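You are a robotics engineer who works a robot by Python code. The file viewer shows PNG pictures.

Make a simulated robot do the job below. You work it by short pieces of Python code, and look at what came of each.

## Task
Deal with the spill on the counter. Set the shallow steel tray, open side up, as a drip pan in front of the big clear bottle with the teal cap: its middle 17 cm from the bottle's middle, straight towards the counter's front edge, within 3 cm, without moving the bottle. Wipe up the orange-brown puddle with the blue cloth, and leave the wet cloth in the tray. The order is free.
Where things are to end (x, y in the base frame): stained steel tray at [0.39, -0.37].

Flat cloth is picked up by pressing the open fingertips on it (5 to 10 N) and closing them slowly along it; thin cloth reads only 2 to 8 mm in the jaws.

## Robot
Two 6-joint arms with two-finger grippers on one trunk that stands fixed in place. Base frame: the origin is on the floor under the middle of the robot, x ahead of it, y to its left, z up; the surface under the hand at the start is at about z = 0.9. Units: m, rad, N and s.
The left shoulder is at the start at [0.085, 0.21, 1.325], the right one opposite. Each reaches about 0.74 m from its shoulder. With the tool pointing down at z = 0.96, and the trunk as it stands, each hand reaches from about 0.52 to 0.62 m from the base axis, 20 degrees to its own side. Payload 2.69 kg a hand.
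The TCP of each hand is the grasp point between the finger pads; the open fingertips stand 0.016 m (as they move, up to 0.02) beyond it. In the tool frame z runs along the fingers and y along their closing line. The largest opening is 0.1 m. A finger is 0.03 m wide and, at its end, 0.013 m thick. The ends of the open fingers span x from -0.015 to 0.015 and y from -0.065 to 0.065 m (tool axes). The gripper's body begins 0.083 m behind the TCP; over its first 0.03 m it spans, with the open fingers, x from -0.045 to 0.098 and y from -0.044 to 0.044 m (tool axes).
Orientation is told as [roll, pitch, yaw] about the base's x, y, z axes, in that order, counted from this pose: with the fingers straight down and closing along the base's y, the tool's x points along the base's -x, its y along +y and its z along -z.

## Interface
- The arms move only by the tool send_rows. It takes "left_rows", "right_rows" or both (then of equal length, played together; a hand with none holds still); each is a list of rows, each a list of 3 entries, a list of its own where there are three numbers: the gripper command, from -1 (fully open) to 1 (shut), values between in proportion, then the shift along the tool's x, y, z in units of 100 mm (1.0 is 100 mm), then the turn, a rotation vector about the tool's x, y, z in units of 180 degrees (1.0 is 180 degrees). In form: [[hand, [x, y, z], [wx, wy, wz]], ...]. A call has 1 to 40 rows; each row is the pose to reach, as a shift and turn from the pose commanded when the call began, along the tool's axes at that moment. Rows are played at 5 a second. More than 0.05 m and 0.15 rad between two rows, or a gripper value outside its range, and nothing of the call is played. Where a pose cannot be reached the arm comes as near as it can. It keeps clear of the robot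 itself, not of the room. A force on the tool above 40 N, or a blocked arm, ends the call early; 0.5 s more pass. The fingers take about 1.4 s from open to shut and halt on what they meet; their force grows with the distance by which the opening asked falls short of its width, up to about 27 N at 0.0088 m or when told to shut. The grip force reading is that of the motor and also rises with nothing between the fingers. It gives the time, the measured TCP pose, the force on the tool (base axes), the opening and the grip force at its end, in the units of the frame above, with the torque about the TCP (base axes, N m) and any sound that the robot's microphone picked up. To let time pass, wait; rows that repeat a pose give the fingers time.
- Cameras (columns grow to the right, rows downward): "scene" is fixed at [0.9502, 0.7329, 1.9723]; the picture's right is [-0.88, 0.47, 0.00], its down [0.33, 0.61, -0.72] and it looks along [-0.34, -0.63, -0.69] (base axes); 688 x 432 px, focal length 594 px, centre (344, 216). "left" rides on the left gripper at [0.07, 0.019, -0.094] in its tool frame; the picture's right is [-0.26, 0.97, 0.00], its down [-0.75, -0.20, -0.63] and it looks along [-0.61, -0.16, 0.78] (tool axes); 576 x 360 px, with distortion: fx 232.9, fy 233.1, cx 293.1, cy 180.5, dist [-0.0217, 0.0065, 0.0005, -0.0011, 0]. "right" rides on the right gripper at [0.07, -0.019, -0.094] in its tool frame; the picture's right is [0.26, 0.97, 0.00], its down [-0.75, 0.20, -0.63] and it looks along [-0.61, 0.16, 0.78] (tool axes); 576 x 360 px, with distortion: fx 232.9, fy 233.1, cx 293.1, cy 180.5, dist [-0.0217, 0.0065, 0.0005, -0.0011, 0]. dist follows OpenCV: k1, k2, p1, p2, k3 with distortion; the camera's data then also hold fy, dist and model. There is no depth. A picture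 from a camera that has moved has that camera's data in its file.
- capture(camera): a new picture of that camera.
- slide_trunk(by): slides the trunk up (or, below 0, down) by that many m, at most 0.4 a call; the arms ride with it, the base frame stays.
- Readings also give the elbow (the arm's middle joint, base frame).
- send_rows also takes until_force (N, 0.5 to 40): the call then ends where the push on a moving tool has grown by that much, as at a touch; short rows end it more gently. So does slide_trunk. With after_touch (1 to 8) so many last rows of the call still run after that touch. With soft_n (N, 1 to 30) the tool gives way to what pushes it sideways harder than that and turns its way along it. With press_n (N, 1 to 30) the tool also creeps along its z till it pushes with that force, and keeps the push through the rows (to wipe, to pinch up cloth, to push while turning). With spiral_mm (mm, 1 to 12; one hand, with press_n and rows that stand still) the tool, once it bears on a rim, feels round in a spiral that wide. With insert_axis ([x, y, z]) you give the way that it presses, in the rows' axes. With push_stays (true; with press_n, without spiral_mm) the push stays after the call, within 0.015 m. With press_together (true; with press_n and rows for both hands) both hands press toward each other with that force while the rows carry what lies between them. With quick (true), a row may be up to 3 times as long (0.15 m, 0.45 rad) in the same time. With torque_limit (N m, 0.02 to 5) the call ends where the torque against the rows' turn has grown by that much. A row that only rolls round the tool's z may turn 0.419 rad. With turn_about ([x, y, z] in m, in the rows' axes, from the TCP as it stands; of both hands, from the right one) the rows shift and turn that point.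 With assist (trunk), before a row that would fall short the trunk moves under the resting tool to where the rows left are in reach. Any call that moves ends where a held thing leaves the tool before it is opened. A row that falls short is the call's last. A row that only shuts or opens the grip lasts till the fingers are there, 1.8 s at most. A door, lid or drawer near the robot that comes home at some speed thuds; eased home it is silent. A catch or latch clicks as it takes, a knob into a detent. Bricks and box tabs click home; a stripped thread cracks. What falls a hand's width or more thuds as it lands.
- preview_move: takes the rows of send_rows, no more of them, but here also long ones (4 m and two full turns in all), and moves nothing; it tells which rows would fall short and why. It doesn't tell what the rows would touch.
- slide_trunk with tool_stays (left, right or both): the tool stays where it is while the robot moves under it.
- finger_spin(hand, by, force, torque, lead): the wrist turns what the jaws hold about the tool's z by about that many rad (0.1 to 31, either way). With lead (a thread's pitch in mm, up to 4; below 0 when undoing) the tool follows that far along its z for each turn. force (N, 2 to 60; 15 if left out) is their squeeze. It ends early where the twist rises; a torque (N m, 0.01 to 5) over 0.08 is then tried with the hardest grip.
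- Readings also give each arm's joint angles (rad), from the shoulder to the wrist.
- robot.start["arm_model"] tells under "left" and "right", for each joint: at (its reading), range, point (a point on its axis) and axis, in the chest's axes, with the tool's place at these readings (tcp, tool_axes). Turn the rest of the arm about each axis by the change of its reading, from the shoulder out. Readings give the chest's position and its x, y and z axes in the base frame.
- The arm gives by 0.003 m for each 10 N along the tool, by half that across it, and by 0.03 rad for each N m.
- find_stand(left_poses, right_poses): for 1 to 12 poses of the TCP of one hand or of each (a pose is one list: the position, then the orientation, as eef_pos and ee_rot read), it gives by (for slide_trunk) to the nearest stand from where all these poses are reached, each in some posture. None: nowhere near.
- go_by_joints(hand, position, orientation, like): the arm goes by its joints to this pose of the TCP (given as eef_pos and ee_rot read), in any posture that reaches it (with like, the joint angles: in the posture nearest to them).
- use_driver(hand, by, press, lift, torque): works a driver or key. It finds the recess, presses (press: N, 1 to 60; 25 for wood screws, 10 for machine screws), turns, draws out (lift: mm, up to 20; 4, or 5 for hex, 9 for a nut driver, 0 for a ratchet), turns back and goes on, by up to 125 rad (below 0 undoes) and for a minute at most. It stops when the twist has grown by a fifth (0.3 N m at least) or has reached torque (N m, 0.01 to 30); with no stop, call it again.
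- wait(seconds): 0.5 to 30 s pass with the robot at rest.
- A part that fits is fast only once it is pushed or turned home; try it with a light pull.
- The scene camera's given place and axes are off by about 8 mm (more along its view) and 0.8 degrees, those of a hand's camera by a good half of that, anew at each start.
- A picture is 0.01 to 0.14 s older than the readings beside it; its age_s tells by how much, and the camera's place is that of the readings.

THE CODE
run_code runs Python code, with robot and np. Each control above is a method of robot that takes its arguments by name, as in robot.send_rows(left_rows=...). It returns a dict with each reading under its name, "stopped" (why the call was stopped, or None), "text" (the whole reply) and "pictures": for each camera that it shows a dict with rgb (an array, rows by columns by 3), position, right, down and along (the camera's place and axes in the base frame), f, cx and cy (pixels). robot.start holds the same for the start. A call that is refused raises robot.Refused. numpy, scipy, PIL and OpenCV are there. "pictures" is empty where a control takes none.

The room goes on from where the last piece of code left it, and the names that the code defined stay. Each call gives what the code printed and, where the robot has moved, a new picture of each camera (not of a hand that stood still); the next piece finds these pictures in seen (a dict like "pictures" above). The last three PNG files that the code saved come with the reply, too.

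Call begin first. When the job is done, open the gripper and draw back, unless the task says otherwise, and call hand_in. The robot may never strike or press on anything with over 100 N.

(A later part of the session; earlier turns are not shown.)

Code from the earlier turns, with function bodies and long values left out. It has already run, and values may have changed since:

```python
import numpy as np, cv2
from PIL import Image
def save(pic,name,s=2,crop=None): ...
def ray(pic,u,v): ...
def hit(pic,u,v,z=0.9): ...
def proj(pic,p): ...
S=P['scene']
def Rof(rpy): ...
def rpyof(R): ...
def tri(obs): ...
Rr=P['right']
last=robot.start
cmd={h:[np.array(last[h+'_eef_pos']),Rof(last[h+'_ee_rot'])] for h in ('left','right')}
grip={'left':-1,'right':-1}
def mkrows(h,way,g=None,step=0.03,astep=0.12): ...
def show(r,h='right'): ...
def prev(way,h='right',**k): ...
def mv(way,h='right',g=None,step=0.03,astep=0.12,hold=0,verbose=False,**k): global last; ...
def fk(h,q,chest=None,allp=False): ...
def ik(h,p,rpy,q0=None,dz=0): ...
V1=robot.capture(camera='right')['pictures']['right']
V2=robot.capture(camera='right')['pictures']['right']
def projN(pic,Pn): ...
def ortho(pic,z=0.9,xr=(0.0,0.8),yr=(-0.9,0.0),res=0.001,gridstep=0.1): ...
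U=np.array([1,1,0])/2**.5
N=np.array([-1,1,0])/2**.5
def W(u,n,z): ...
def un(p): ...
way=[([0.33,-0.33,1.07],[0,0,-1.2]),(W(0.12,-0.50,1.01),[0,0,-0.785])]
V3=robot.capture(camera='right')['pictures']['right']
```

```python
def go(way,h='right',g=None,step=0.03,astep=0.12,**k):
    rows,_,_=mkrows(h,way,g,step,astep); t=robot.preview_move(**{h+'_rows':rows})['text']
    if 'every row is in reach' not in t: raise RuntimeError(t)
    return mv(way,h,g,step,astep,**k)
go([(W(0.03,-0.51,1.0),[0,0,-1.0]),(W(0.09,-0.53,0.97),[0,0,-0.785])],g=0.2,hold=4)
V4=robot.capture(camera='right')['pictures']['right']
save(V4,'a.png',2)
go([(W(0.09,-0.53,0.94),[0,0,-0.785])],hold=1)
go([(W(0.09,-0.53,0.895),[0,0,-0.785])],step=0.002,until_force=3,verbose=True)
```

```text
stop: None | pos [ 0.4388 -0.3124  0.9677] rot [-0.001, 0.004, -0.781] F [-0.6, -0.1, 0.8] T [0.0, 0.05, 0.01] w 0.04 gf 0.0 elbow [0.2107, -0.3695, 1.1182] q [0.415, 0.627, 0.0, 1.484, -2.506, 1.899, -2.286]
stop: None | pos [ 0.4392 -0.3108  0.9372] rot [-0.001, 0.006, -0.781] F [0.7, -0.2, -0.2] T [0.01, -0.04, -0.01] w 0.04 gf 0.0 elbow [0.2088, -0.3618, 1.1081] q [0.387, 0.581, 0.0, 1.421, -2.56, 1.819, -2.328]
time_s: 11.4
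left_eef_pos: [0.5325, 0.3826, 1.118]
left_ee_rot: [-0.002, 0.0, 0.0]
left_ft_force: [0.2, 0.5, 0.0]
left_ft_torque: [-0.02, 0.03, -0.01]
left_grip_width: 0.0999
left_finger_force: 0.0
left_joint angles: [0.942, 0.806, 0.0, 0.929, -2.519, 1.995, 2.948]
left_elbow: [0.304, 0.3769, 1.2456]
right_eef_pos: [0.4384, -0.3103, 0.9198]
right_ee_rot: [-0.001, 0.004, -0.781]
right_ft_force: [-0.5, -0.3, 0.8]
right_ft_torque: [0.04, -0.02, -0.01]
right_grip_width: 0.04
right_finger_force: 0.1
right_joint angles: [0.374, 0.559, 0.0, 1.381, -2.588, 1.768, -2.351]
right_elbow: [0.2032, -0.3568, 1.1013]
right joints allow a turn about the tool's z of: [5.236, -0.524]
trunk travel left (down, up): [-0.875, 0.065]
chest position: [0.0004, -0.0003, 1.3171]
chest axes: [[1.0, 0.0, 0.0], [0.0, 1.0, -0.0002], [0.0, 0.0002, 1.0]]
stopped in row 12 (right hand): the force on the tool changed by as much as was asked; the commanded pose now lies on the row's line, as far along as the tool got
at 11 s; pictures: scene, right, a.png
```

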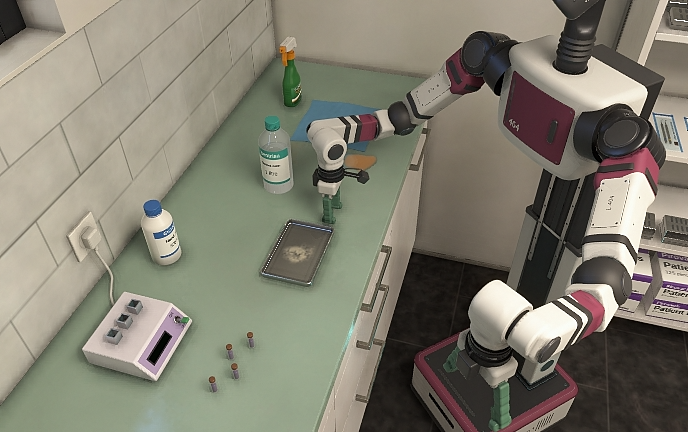

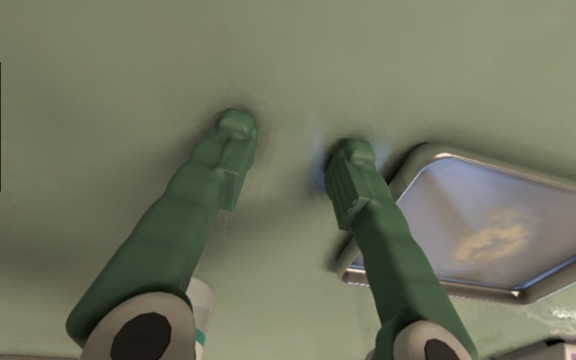

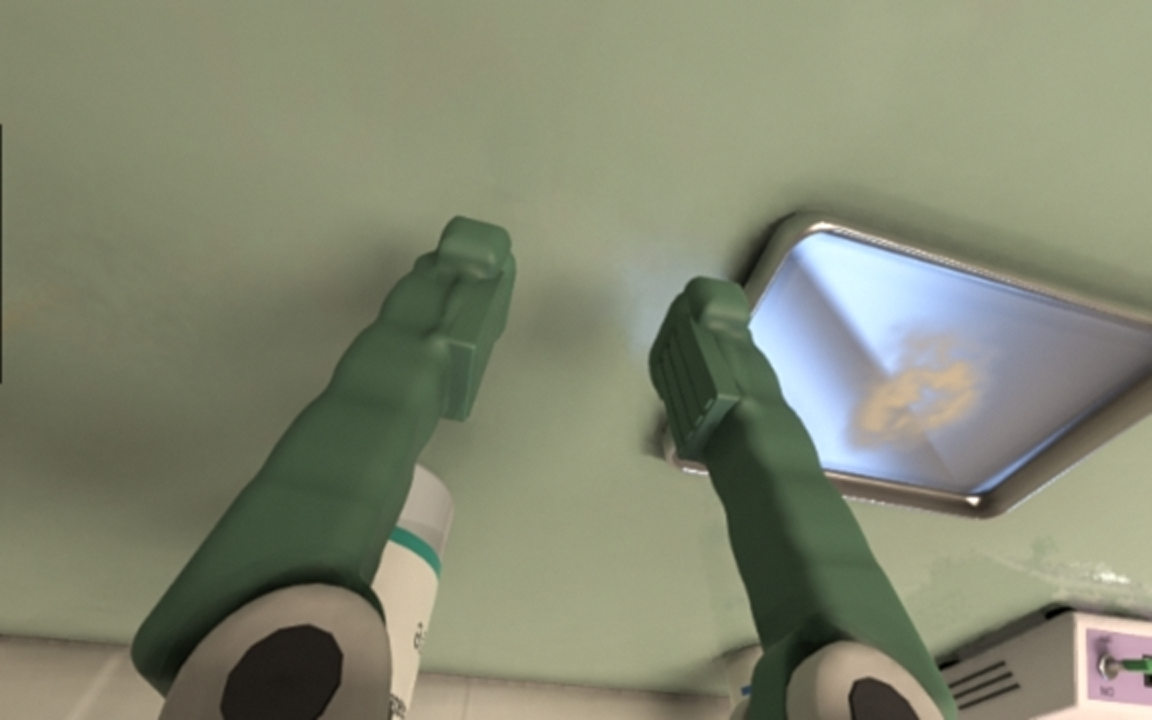

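```python
V5=seen['right']
go([(W(0.09,-0.53,0.96),[0,0,-0.785]),(W(0.16,-0.55,0.975),[0,0,-0.785])],g=-0.2,hold=3)
V6=robot.capture(camera='right')['pictures']['right']
def orthoU(pic,z=0.9,ur=(0.1,0.4),nr=(-0.68,-0.46),res=0.0005,gs=0.05):
    us=np.arange(ur[0],ur[1],res);ns=np.arange(nr[1],nr[0],-res)
    A,B=np.meshgrid(us,ns);Pn=A[...,None]*U+B[...,None]*N+np.array([0,0,z])
    u,v=projN(pic,Pn)
    im=cv2.remap(np.ascontiguousarray(pic['rgb']),u.astype('f4'),v.astype('f4'),cv2.INTER_CUBIC)
    if gs:
      for x in np.arange(np.ceil(ur[0]/gs-1e-6)*gs,ur[1],gs):
        c=int(round((x-ur[0])/res));cv2.line(im,(c,0),(c,im.shape[0]),(255,255,0),1);cv2.putText(im,'%.2f'%x,(c+2,12),0,0.4,(255,0,0),1)
      for y in np.arange(np.ceil(nr[0]/gs-1e-6)*gs,nr[1],gs):
        c=int(round((nr[1]-y)/res));cv2.line(im,(0,c),(im.shape[1],c),(255,255,0),1);cv2.putText(im,'%.2f'%y,(2,c-2),0,0.4,(255,0,0),1)
    return im
z=0.915
Image.fromarray(np.vstack([np.hstack([orthoU(V3,z),orthoU(V4,z)]),np.hstack([orthoU(V5,z),orthoU(V6,z)])])).save('a.png')
```

```text
stop: None | pos [ 0.5    -0.2752  0.9764] rot [0.001, 0.0, -0.788] F [0.4, -0.1, -0.5] T [0.03, -0.02, 0.01] w 0.0603 gf 0.1 elbow [0.2696, -0.3259, 1.1338] q [0.632, 0.49, 0.0, 1.229, -2.667, 1.871, -2.328]
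at 13 s; pictures: scene, right, a.png
```

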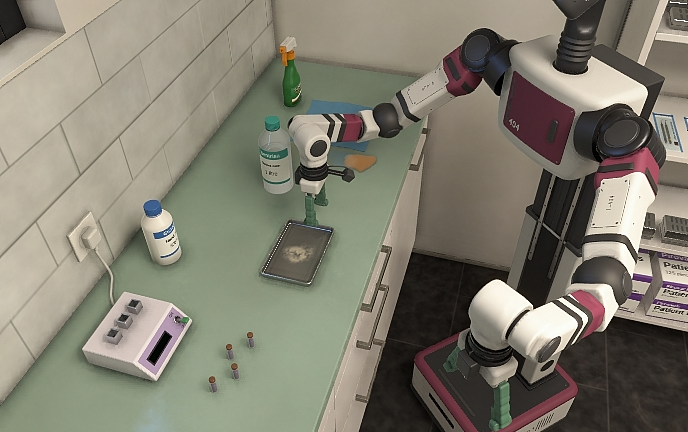

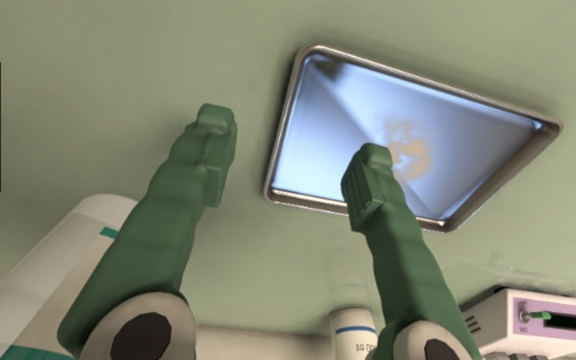

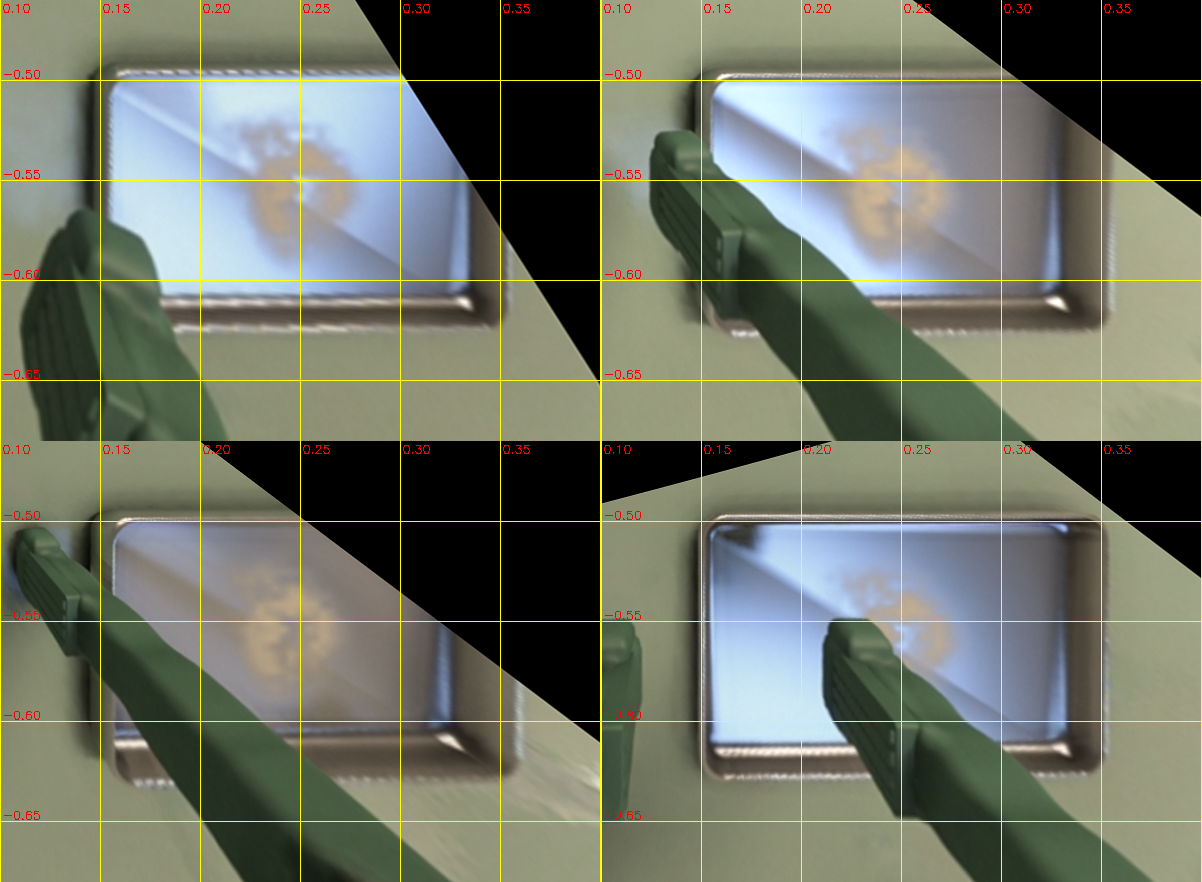

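```python
Y=[0,0,-0.785]
go([(W(0.152,-0.5615,0.95),Y)],g=0.3,hold=3)
go([(W(0.152,-0.5615,0.9255),Y)],step=0.004,until_force=3,hold=2)
V7=robot.capture(camera='right')['pictures']['right']
save(V7,'a.png',2)
```

```text
stop: None | pos [ 0.5044 -0.2894  0.9499] rot [0.001, 0.0, -0.788] F [-0.6, -0.2, 0.3] T [0.03, -0.01, 0.0] w 0.0352 gf 0.0 elbow [0.2663, -0.3285, 1.1354] q [0.62, 0.496, 0.0, 1.122, -2.674, 1.766, -2.382]
stop: None | pos [ 0.5037 -0.2911  0.9266] rot [0.001, 0.0, -0.788] F [0.3, 0.1, 0.9] T [0.02, 0.0, -0.01] w 0.0352 gf 0.1 elbow [0.2674, -0.3235, 1.1283] q [0.611, 0.473, 0.0, 1.051, -2.698, 1.688, -2.407]
at 16 s; pictures: scene, right, a.png
```

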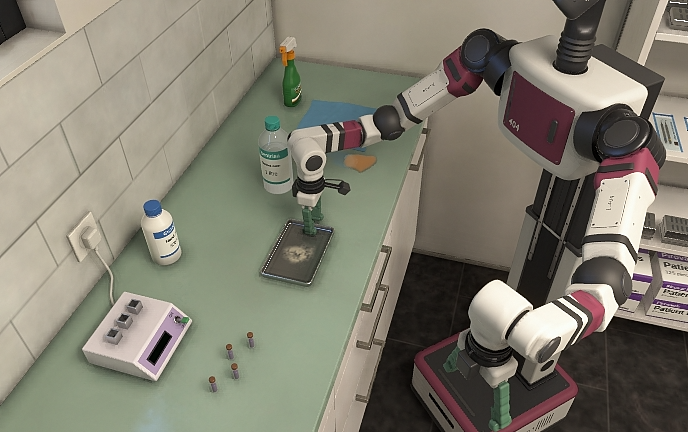

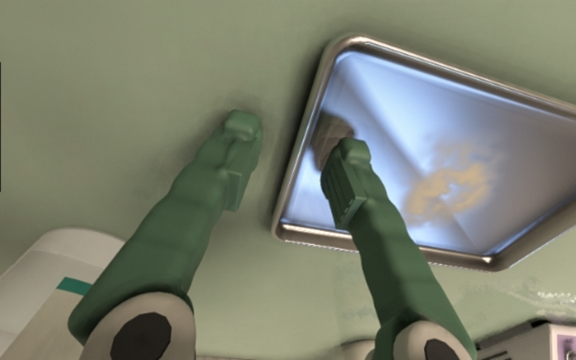

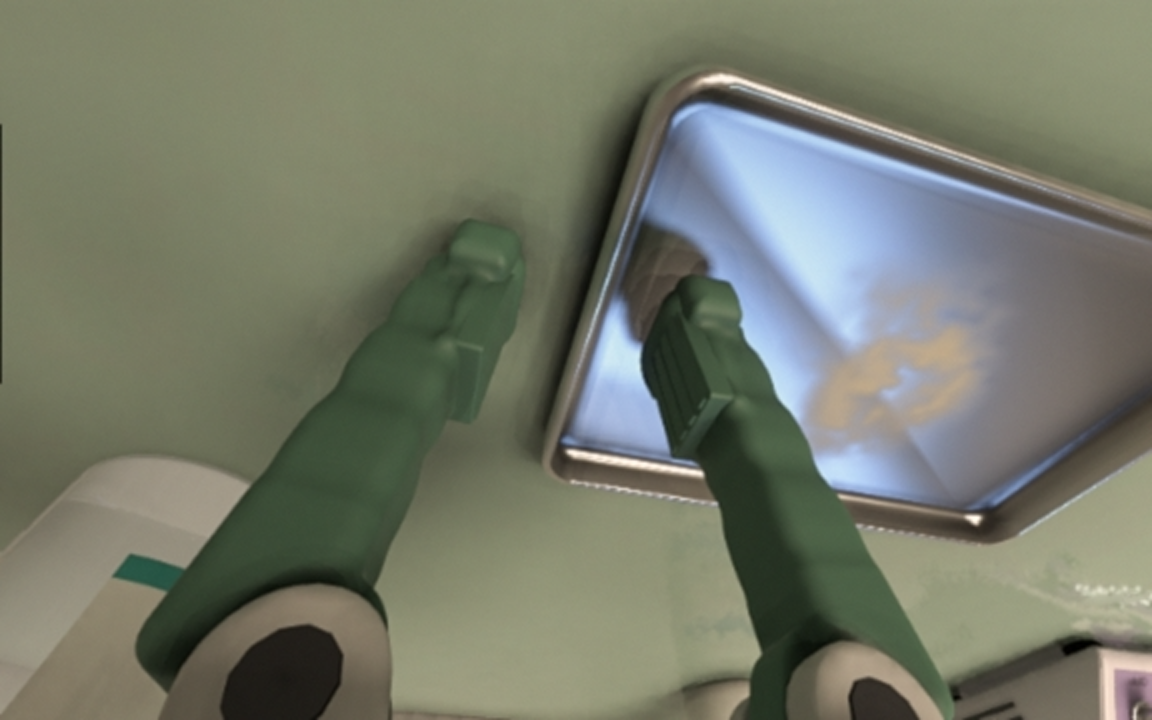

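```python
def setgrip(g1,n=6,h='right',hold=2,**k):
    global last
    g0=grip[h]
    rows=[[float(g0+(g1-g0)*min(i,n)/n),[0,0,0],[0,0,0]] for i in range(1,n+hold+1)]
    r=robot.send_rows(**{h+'_rows':rows},**k); last=r; grip[h]=g1; show(r,h)
    if r['stopped'] or k.get('press_n'): cmd[h]=[np.array(r[h+'_eef_pos']),Rof(r[h+'_ee_rot'])]
    return r
r=setgrip(1.0,n=7,hold=3)
```

```text
stop: None | pos [ 0.505  -0.2885  0.9293] rot [0.001, -0.002, -0.788] F [-0.5, -2.4, 6.7] T [0.0, -0.03, -0.02] w 0.0 gf 22.2 elbow [0.2657, -0.3198, 1.1272] q [0.616, 0.473, 0.0, 1.052, -2.698, 1.695, -2.405]
at 20 s; pictures: scene, right
```

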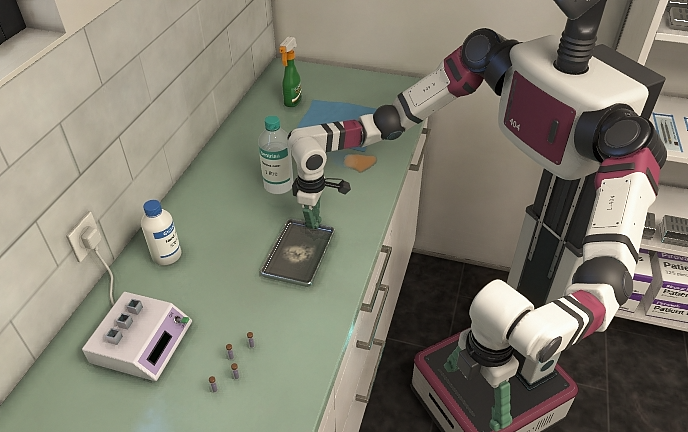

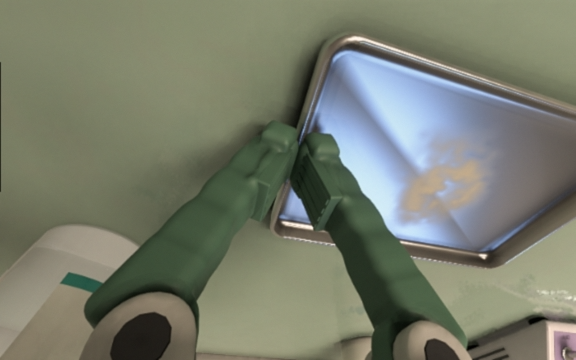

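```python
go([(W(0.152,-0.5615,0.930),Y)],step=0.002,hold=3)
go([(W(0.152,-0.5615,0.934),Y)],step=0.002,hold=3)
```

```text
stop: stopped in row 2 (right hand): the held thing left the tool; the commanded pose is now the measured one | pos [ 0.5054 -0.2886  0.9297] rot [-0.001, 0.001, -0.788] F [-0.4, 0.2, 2.7] T [0.01, 0.01, -0.02] w 0.0 gf 25.8 elbow [0.2695, -0.3212, 1.1283] q [0.618, 0.475, 0.0, 1.051, -2.698, 1.7, -2.405]
stop: None | pos [ 0.5048 -0.2901  0.9324] rot [-0.002, 0.002, -0.79] F [0.0, 0.7, 0.6] T [-0.03, -0.01, 0.02] w 0.0 gf 26.1 elbow [0.2685, -0.3215, 1.1306] q [0.614, 0.478, 0.0, 1.072, -2.693, 1.714, -2.4]
at 22 s; pictures: scene, right
```

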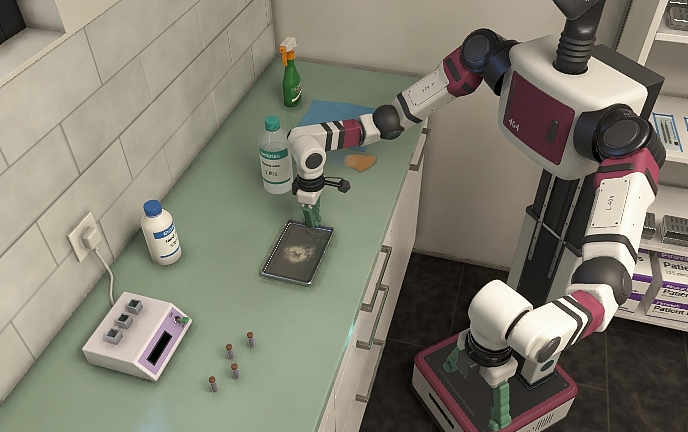

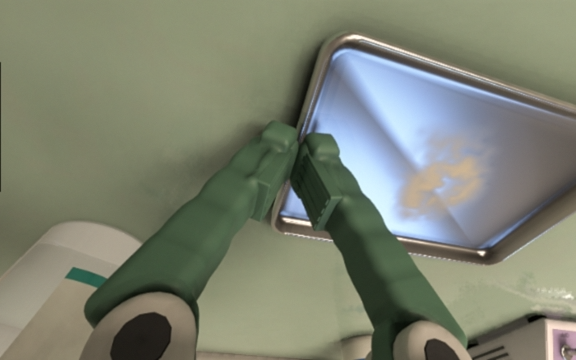

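```python
go([(W(0.130,-0.558,0.934),Y)],step=0.004,hold=3)
save(robot.capture(camera='right')['pictures']['right'],'a.png',4,(200,20,450,280))
```

```text
stop: None | pos [ 0.4865 -0.3037  0.9337] rot [-0.002, 0.001, -0.788] F [-0.2, 0.2, 0.5] T [-0.04, 0.04, -0.01] w 0.0 gf 25.7 elbow [0.2487, -0.3354, 1.1234] q [0.548, 0.518, 0.0, 1.162, -2.651, 1.74, -2.393]
at 24 s; pictures: scene, right, a.png
```

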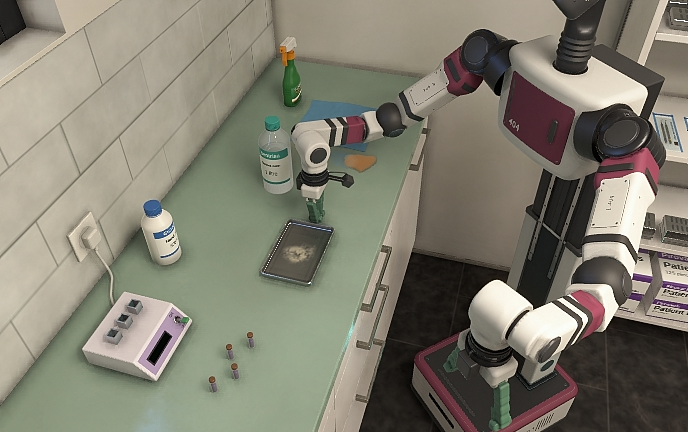

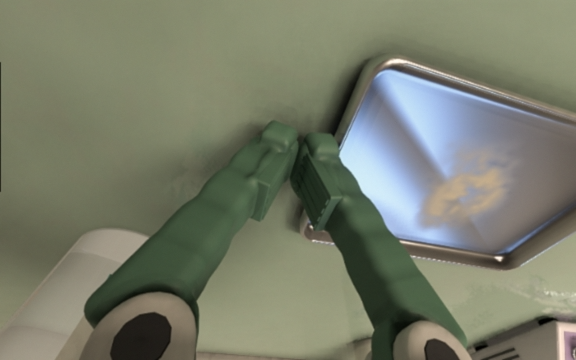

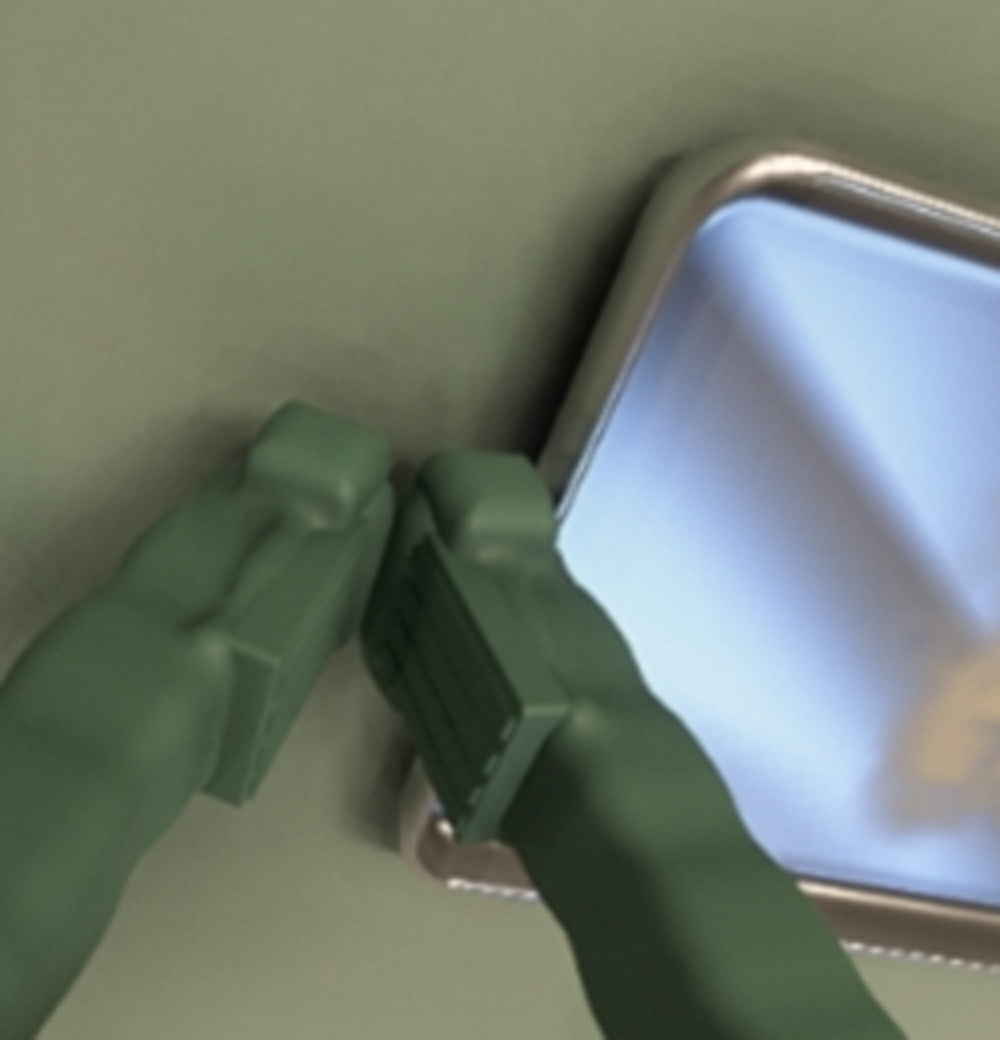

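```python
Y2=[0,0,-2.356]
go([(W(0.130,-0.558,0.97),Y)],hold=1)
go([(W(0.185,-0.5615,0.965),Y2)],g=-0.4,hold=3)
V8=robot.capture(camera='right')['pictures']['right']
Image.fromarray(orthoU(V8,0.915)).save('a.png')
```

```text
stop: None | pos [ 0.4865 -0.3023  0.9697] rot [-0.003, 0.0, -0.79] F [-0.2, -0.3, 0.1] T [-0.03, -0.03, -0.03] w 0.0 gf 25.4 elbow [0.2512, -0.3469, 1.1318] q [0.572, 0.557, 0.0, 1.258, -2.608, 1.852, -2.349]
stop: None | pos [ 0.5282 -0.2656  0.9645] rot [0.001, -0.004, -2.356] F [0.0, 0.0, -0.2] T [-0.01, 0.02, -0.01] w 0.0706 gf 0.0 elbow [0.2892, -0.3068, 1.1474] q [0.726, 0.443, 0.0, 1.025, -2.73, 1.77, -0.803]
at 28 s; pictures: scene, right, a.png
```

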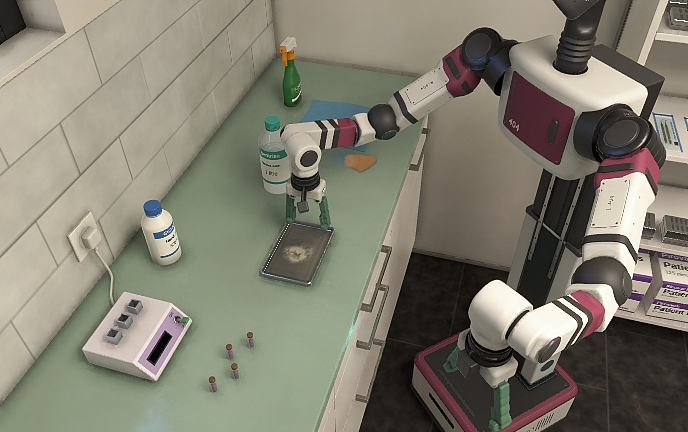

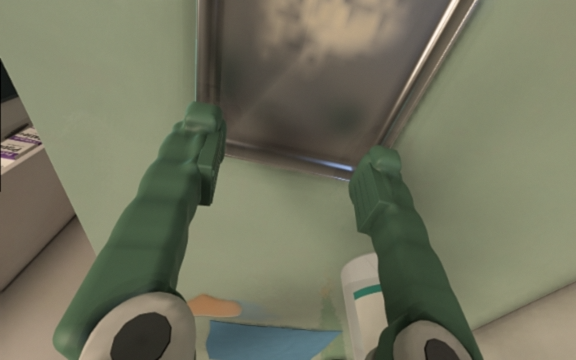

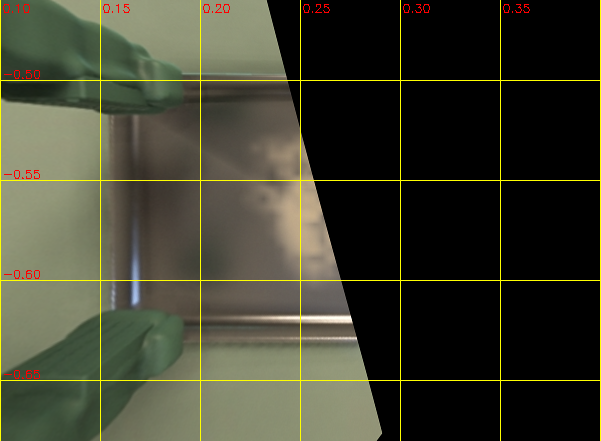

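```python
go([(W(0.19,-0.563,0.94),Y2)],hold=2)
r=go([(W(0.19,-0.563,0.91),Y2)],step=0.002,until_force=2.5)
```

```text
stop: None | pos [ 0.5307 -0.2633  0.9406] rot [0.001, -0.004, -2.354] F [0.7, -0.6, 0.1] T [-0.01, 0.01, 0.0] w 0.0706 gf 0.0 elbow [0.2935, -0.298, 1.1426] q [0.731, 0.415, 0.0, 0.922, -2.756, 1.676, -0.829]
stop: stopped in row 10 (right hand): the force on the tool changed by as much as was asked; the commanded pose now lies on the row's line, as far along as the tool got | pos [ 0.5336 -0.2651  0.9237] rot [0.001, -0.003, -2.356] F [0.7, -0.6, 1.5] T [0.05, -0.01, -0.02] w 0.0699 gf 0.2 elbow [0.2931, -0.2948, 1.1463] q [0.733, 0.403, 0.0, 0.855, -2.766, 1.611, -0.845]
at 32 s; pictures: scene, right
```

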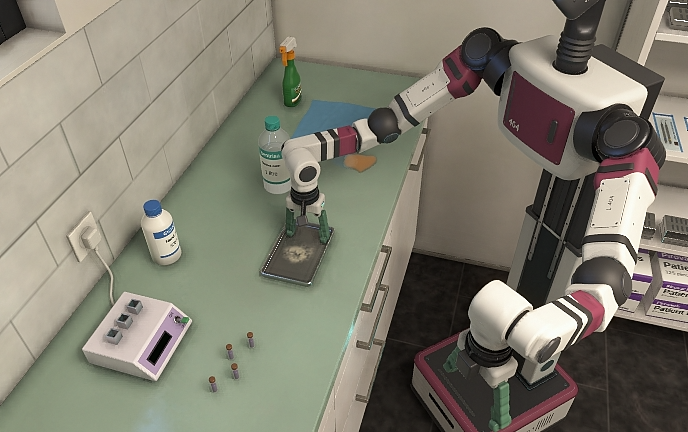

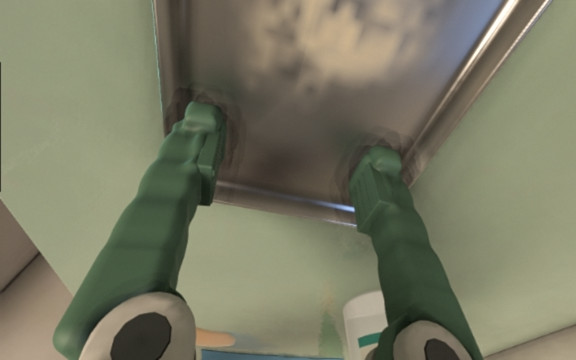

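```python
z=cmd['right'][0][2]
r=go([(W(0.15,-0.552,z),Y2)],step=0.005,press_n=3,hold=1)
V9=robot.capture(camera='right')['pictures']['right']
Image.fromarray(orthoU(V9,0.915,ur=(0,0.3))).save('a.png')
```

```text
stop: None | pos [ 0.4962 -0.2831  0.9238] rot [0.0, 0.002, -2.356] F [0.9, 1.0, 2.2] T [0.07, -0.01, -0.05] w 0.0702 gf 0.9 elbow [0.2572, -0.3191, 1.119] q [0.572, 0.461, 0.0, 1.119, -2.702, 1.71, -0.815]
at 34 s; pictures: scene, right, a.png
```

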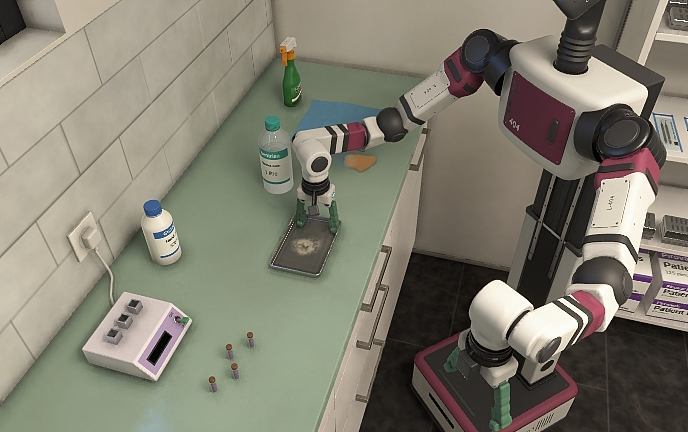

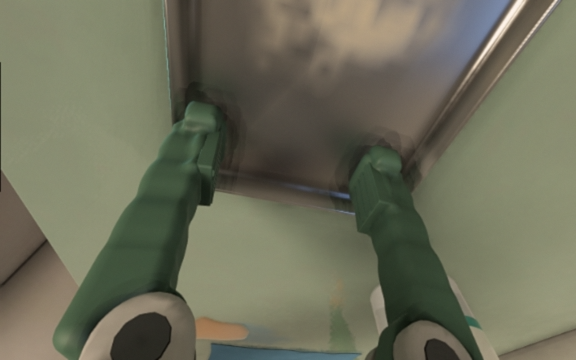

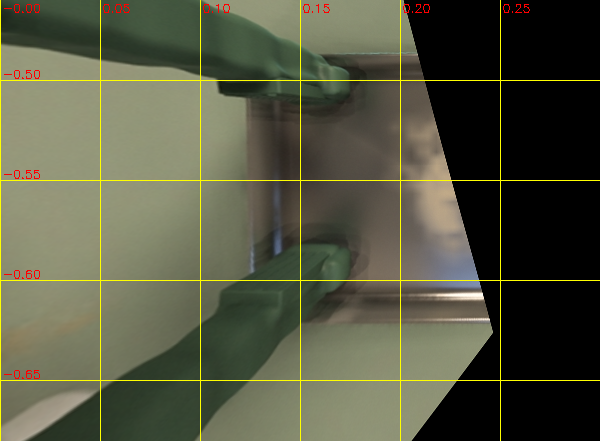

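```python
z=cmd['right'][0][2]
r=go([(W(0.09,-0.535,z),Y2),(W(0.035,-0.535,z),Y2)],step=0.006,press_n=3,hold=1)
go([(W(0.039,-0.535,0.935),Y2),(W(0.04,-0.535,0.99),Y2)],step=0.015,hold=2)
go([(W(0.0,-0.52,1.03),[0,0,-1.1])],g=-1,hold=3)
V10=robot.capture(camera='right')['pictures']['right']
Image.fromarray(orthoU(V10,0.915,ur=(-0.3,0.3),nr=(-0.8,-0.4))).save('a.png')
```

```text
stop: None | pos [ 0.4031 -0.3527  0.9238] rot [0.0, 0.002, -2.356] F [1.8, 0.3, 3.6] T [-0.03, 0.02, 0.03] w 0.0702 gf 0.0 elbow [0.1668, -0.3936, 1.1128] q [0.248, 0.705, 0.0, 1.463, -2.44, 1.724, -0.782]
stop: None | pos [ 0.4059 -0.3496  0.9888] rot [0.002, 0.0, -2.354] F [0.2, 0.2, 0.4] T [0.01, 0.03, 0.01] w 0.0702 gf 0.0 elbow [0.1838, -0.4129, 1.1372] q [0.321, 0.801, 0.0, 1.587, -2.321, 1.887, -0.675]
stop: None | pos [ 0.3662 -0.3691  1.0277] rot [0.0, 0.0, -1.099] F [-0.1, 0.5, -0.1] T [0.03, 0.0, -0.01] w 0.0999 gf 0.0 elbow [0.1487, -0.4525, 1.175] q [0.227, 1.009, 0.0, 1.745, -2.084, 1.874, -1.819]
at 43 s; pictures: scene, right, a.png
```

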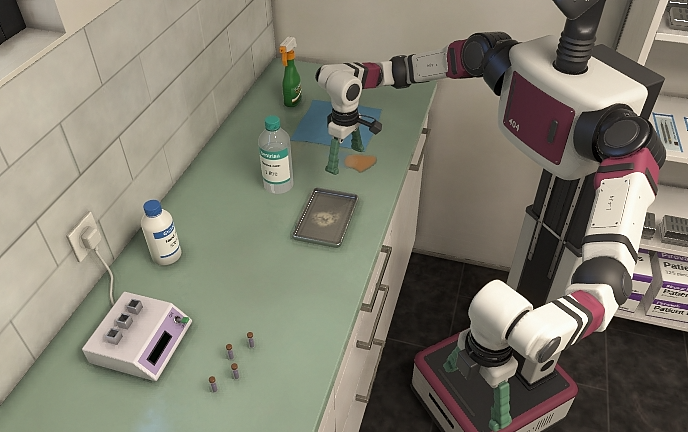

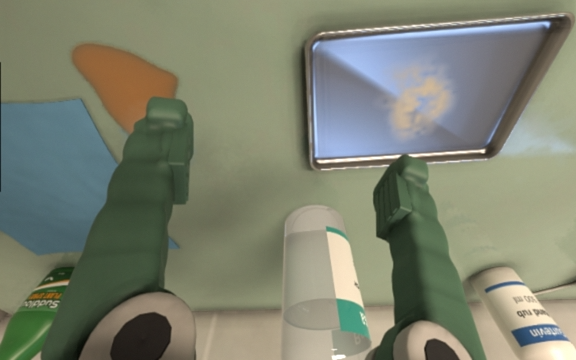

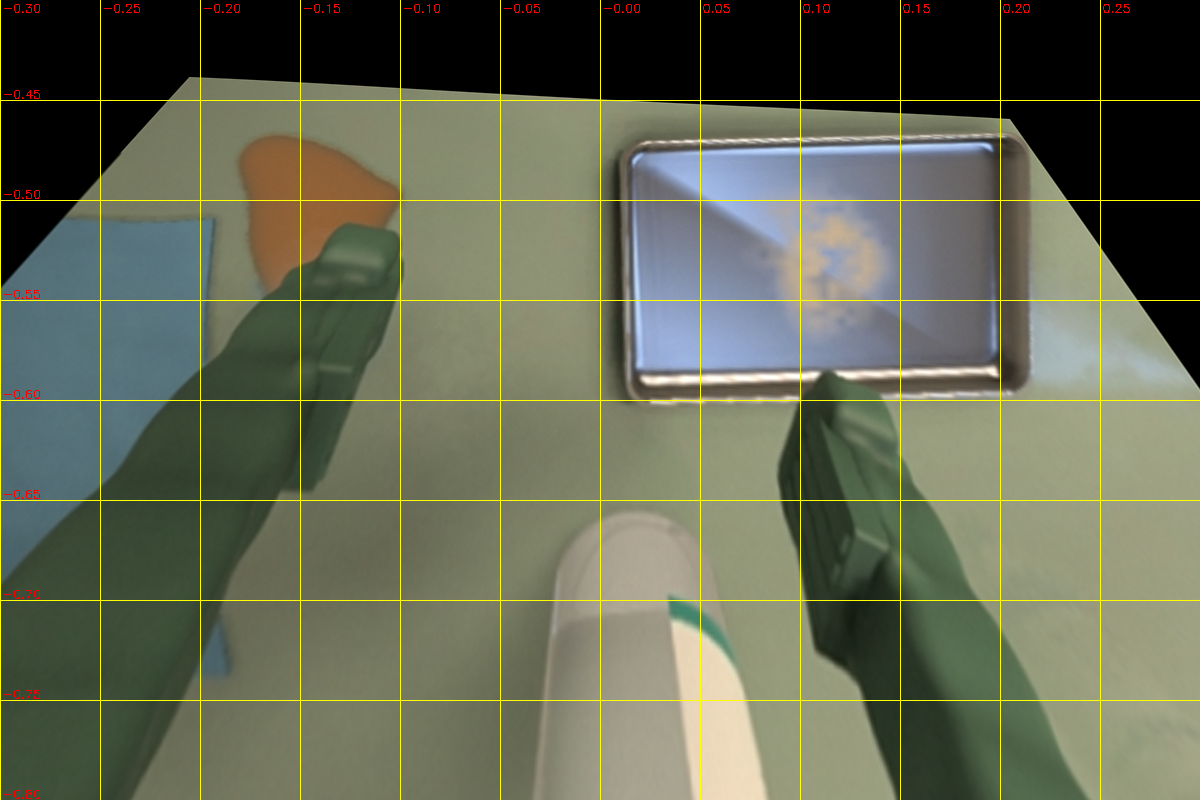

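```python
for dz in (-0.06,0,0.06):
  for nm,(u,n) in dict(cloth=(-.318,-.636),c2=(-.24,-.58),pud=(-.153,-.514),pudf=(-.2,-.46),p2=(-.07,-.53),goal=(.014,-.537),mid=(.113,-.535),far=(.18,-.535)).items():
    ok=[z for z in np.arange(0.91,1.2,0.02) if ik('right',W(u,n,z),[0,0,-2.356],dz=dz)[1]<0.002]
    print(dz,nm,np.round([min(ok),max(ok)],2) if ok else None)
go([(W(-0.1,-0.54,1.02),[0,0,-1.6]),(W(-0.22,-0.6,1.02),Y2),(W(-0.30,-0.63,1.02),Y2)],hold=2)
V11=robot.capture(camera='right')['pictures']['right']
Image.fromarray(np.hstack([orthoU(V11,0.902,ur=(-0.55,-0.05),nr=(-0.9,-0.35),res=0.0008),orthoU(V2,0.902,ur=(-0.55,-0.05),nr=(-0.9,-0.35),res=0.0008)])).save('a.png')
```

```text
-0.06 cloth [0.91 1.09]
-0.06 c2 [0.91 0.97]
-0.06 pud [0.91 0.97]
-0.06 pudf [0.91 0.91]
-0.06 p2 [0.91 1.19]
-0.06 goal [0.91 1.03]
-0.06 mid [0.91 0.95]
-0.06 far [0.91 0.95]
0 cloth [0.91 1.15]
0 c2 [0.91 1.03]
0 pud [0.91 1.03]
0 pudf [0.91 0.97]
0 p2 [0.91 1.19]
0 goal [0.91 1.09]
0 mid [0.91 1.01]
0 far [0.91 1.01]
0.06 cloth [0.97 1.19]
0.06 c2 [0.91 1.09]
0.06 pud [0.91 1.09]
0.06 pudf [0.91 1.03]
0.06 p2 [0.91 1.19]
0.06 goal [0.91 1.15]
0.06 mid [0.91 1.07]
0.06 far [0.91 1.07]
stop: None | pos [ 0.233  -0.6578  1.0211] rot [0.0, 0.003, -2.356] F [-1.0, -0.1, -0.1] T [0.02, 0.03, -0.01] w 0.0999 gf 0.1 elbow [0.0671, -0.4982, 1.279] q [-0.227, 1.442, 0.0, 0.766, -1.492, 1.337, -1.682]
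at 47 s; pictures: scene, right, a.png
```

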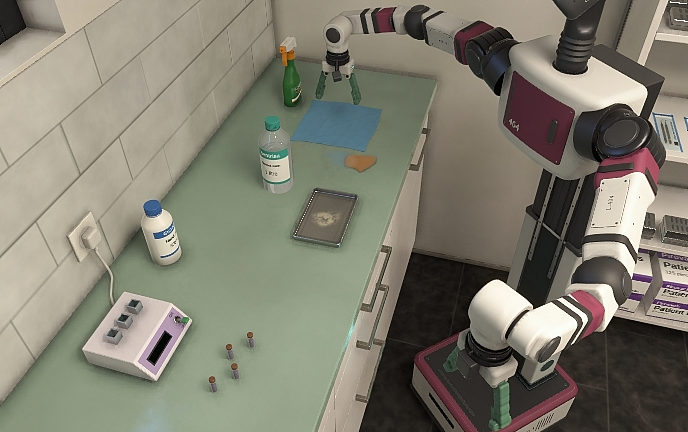

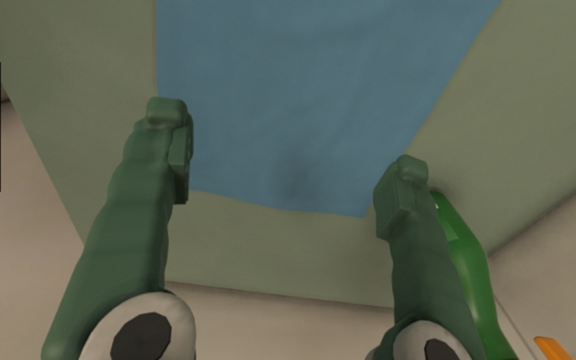

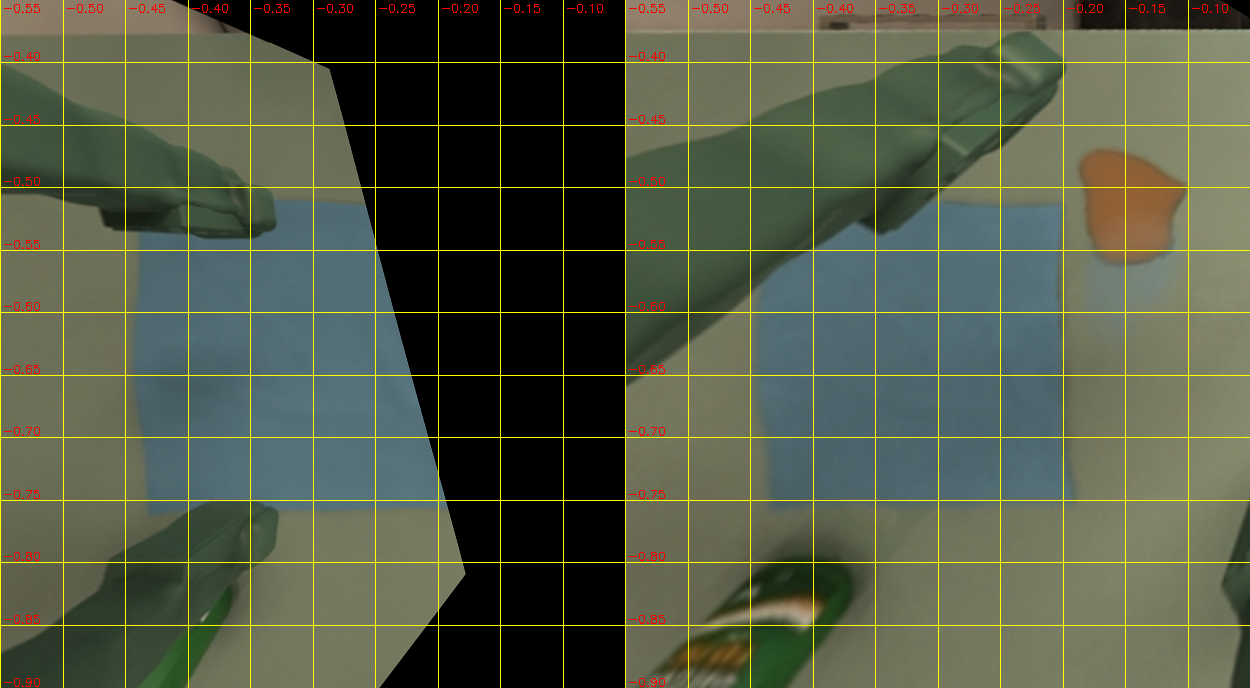

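```python
def sync(r):
    global last
    last=r
    for h in ('left','right'): cmd[h]=[np.array(r[h+'_eef_pos']),Rof(r[h+'_ee_rot'])]
r=robot.slide_trunk(by=-0.05); sync(r); show(r); print(r['chest position'])
go([(W(-0.318,-0.634,0.94),Y2)],hold=2)
r=go([(W(-0.318,-0.634,0.905),Y2)],step=0.002,until_force=3)
```

```text
stop: None | pos [ 0.231  -0.6572  0.9709] rot [0.0, 0.003, -2.356] F [0.5, -0.3, 0.6] T [-0.01, -0.01, -0.04] w 0.0999 gf 0.0 elbow [0.0647, -0.4977, 1.2288] q [-0.23, 1.442, 0.0, 0.77, -1.492, 1.335, -1.679]
[-0.0005, -0.0001, 1.268]
stop: None | pos [ 0.224  -0.6743  0.9384] rot [0.0, -0.004, -2.357] F [-0.7, -0.1, -0.2] T [-0.01, 0.0, 0.03] w 0.0999 gf 0.0 elbow [0.0809, -0.4948, 1.1987] q [-0.086, 1.34, 0.0, 0.569, -1.63, 1.333, -1.815]
stop: stopped in row 14 (right hand): the force on the tool changed by as much as was asked; the commanded pose now lies on the row's line, as far along as the tool got | pos [ 0.2237 -0.6733  0.9183] rot [0.0, -0.004, -2.357] F [-0.3, 0.1, 0.1] T [-0.01, 0.0, 0.02] w 0.0999 gf 0.1 elbow [0.0912, -0.4897, 1.1849] q [-0.042, 1.29, 0.0, 0.508, -1.681, 1.304, -1.852]
at 52 s; pictures: scene, right, left
```

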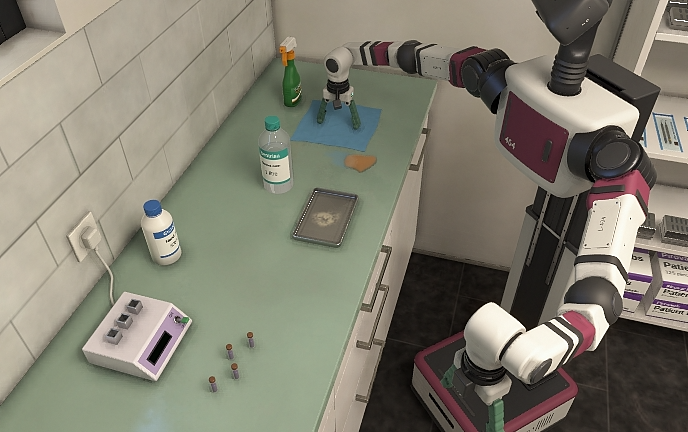

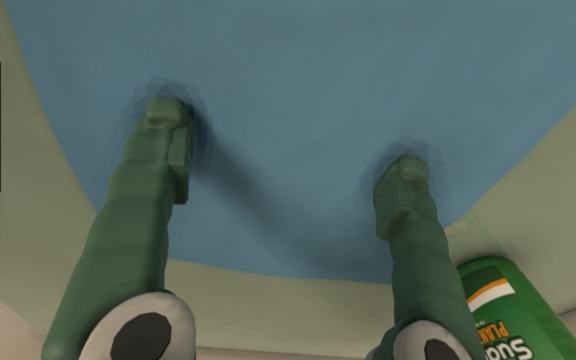

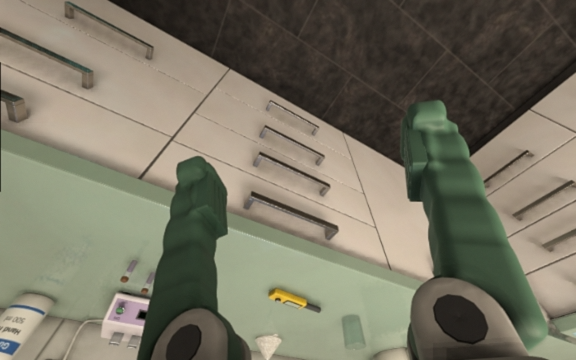

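```python
rows=[[-1.0,[0,0,0],[0,0,0]]]*5+[[float(-1+2*i/24),[0,0,0],[0,0,0]] for i in range(1,25)]+[[1.0,[0,0,0],[0,0,0]]]*3
r=robot.send_rows(right_rows=rows,press_n=7); sync(r); grip['right']=1.0; show(r)
```

```text
stop: None | pos [ 0.2272 -0.6739  0.9182] rot [0.006, -0.006, -2.355] F [-0.9, -1.2, 7.2] T [0.03, 0.01, 0.01] w 0.0025 gf 26.4 elbow [0.0912, -0.4897, 1.1849] q [-0.04, 1.288, 0.0, 0.506, -1.681, 1.297, -1.854]
at 105 s; pictures: scene, right
```

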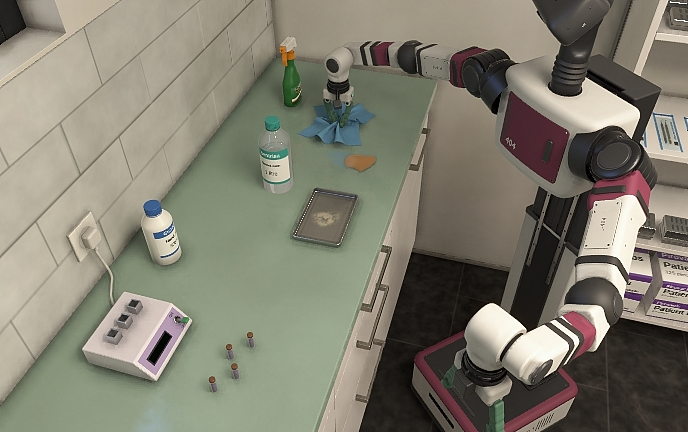

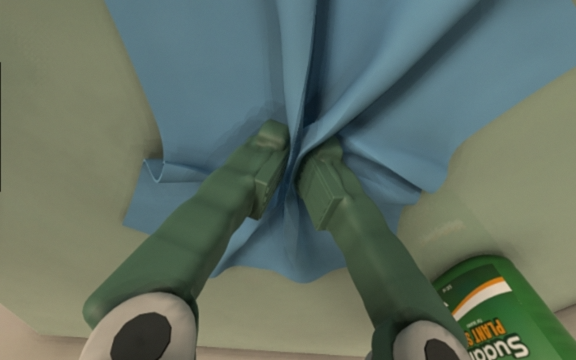

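```python
go([(W(-0.316,-0.636,0.945),Y2)],step=0.005,hold=1)
go([(W(-0.28,-0.57,0.945),Y2),(W(-0.26,-0.52,0.945),Y2)],step=0.012,hold=2)
def sc(name='a.png',s=4,crop=(250,90,430,260)):
    p=robot.capture(camera='scene')['pictures']['scene']; save(p,name,s,crop); return p
sc(s=5);
```

```text
stop: None | pos [ 0.2244 -0.6733  0.943 ] rot [-0.003, 0.0, -2.355] F [0.2, 0.1, -0.8] T [0.02, 0.04, -0.01] w 0.0025 gf 26.6 elbow [0.0817, -0.493, 1.2022] q [-0.105, 1.349, 0.0, 0.585, -1.609, 1.335, -1.81]
Traceback (most recent call last):
  File "code21", line 3, in <module>
    go([(W(-0.28,-0.57,0.945),Y2),(W(-0.26,-0.52,0.945),Y2)],step=0.012,hold=2)
    ~~^^^^^^^^^^^^^^^^^^^^^^^^^^^^^^^^^^^^^^^^^^^^^^^^^^^^^^^^^^^^^^^^^^^^^^^^^
  File "code8", line 4, in go
    if 'every row is in reach' not in t: raise RuntimeError(t)
                                         ^^^^^^^^^^^^^^^^^^^^^
RuntimeError: right hand would fall short: row 12 (row 12: joint 1 at its end (1 is at the shoulder); short by 0.005 m and 0.0 rad; the last pose is in reach with the trunk moved by 0.05 m; with assist the robot looks for a place from which the rows are in reach)
at 106 s; pictures: scene, right
```

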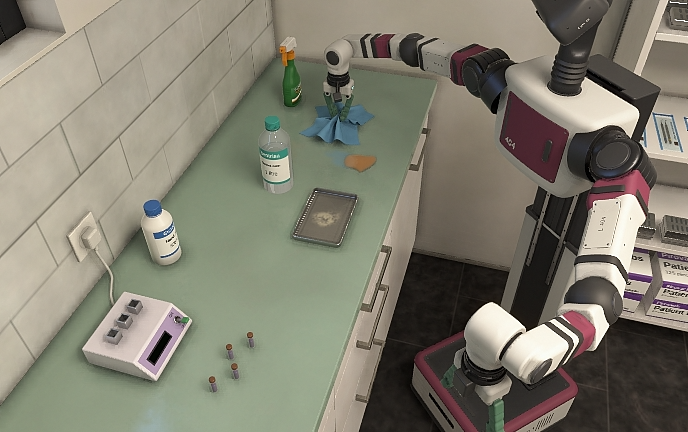

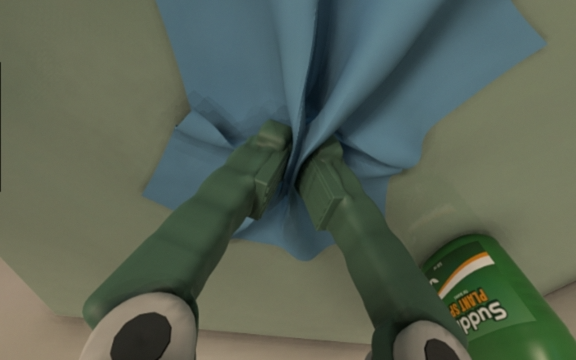

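```python
go([(W(-0.265,-0.57,0.945),Y2)],step=0.012,hold=2)
r=robot.slide_trunk(by=0.09,tool_stays='right'); sync(r); show(r); print(r['chest position'],un(r['right_eef_pos']))
sc(s=5);
```

```text
stop: None | pos [ 0.2137 -0.59    0.9418] rot [-0.006, 0.005, -2.355] F [-0.1, -0.4, -0.8] T [-0.03, -0.01, 0.03] w 0.0025 gf 27.6 elbow [0.0278, -0.5004, 1.2606] q [-0.6, 1.524, 0.0, 1.218, -1.339, 1.049, -1.4]
stop: None | pos [ 0.2134 -0.5929  0.9406] rot [-0.006, 0.003, -2.355] F [-0.1, -0.8, -0.3] T [0.02, 0.01, -0.01] w 0.0025 gf 26.3 elbow [0.0335, -0.477, 1.2521] q [-0.319, 1.192, 0.0, 0.995, -1.702, 1.124, -1.489]
[-0.0001, -0.0006, 1.3566] [-0.2683 -0.5701  0.9406]
Traceback (most recent call last):
  File "code22", line 4, in <module>
    sc(s=5);
    ^^
NameError: name 'sc' is not defined
at 114 s; pictures: scene, right, left
```

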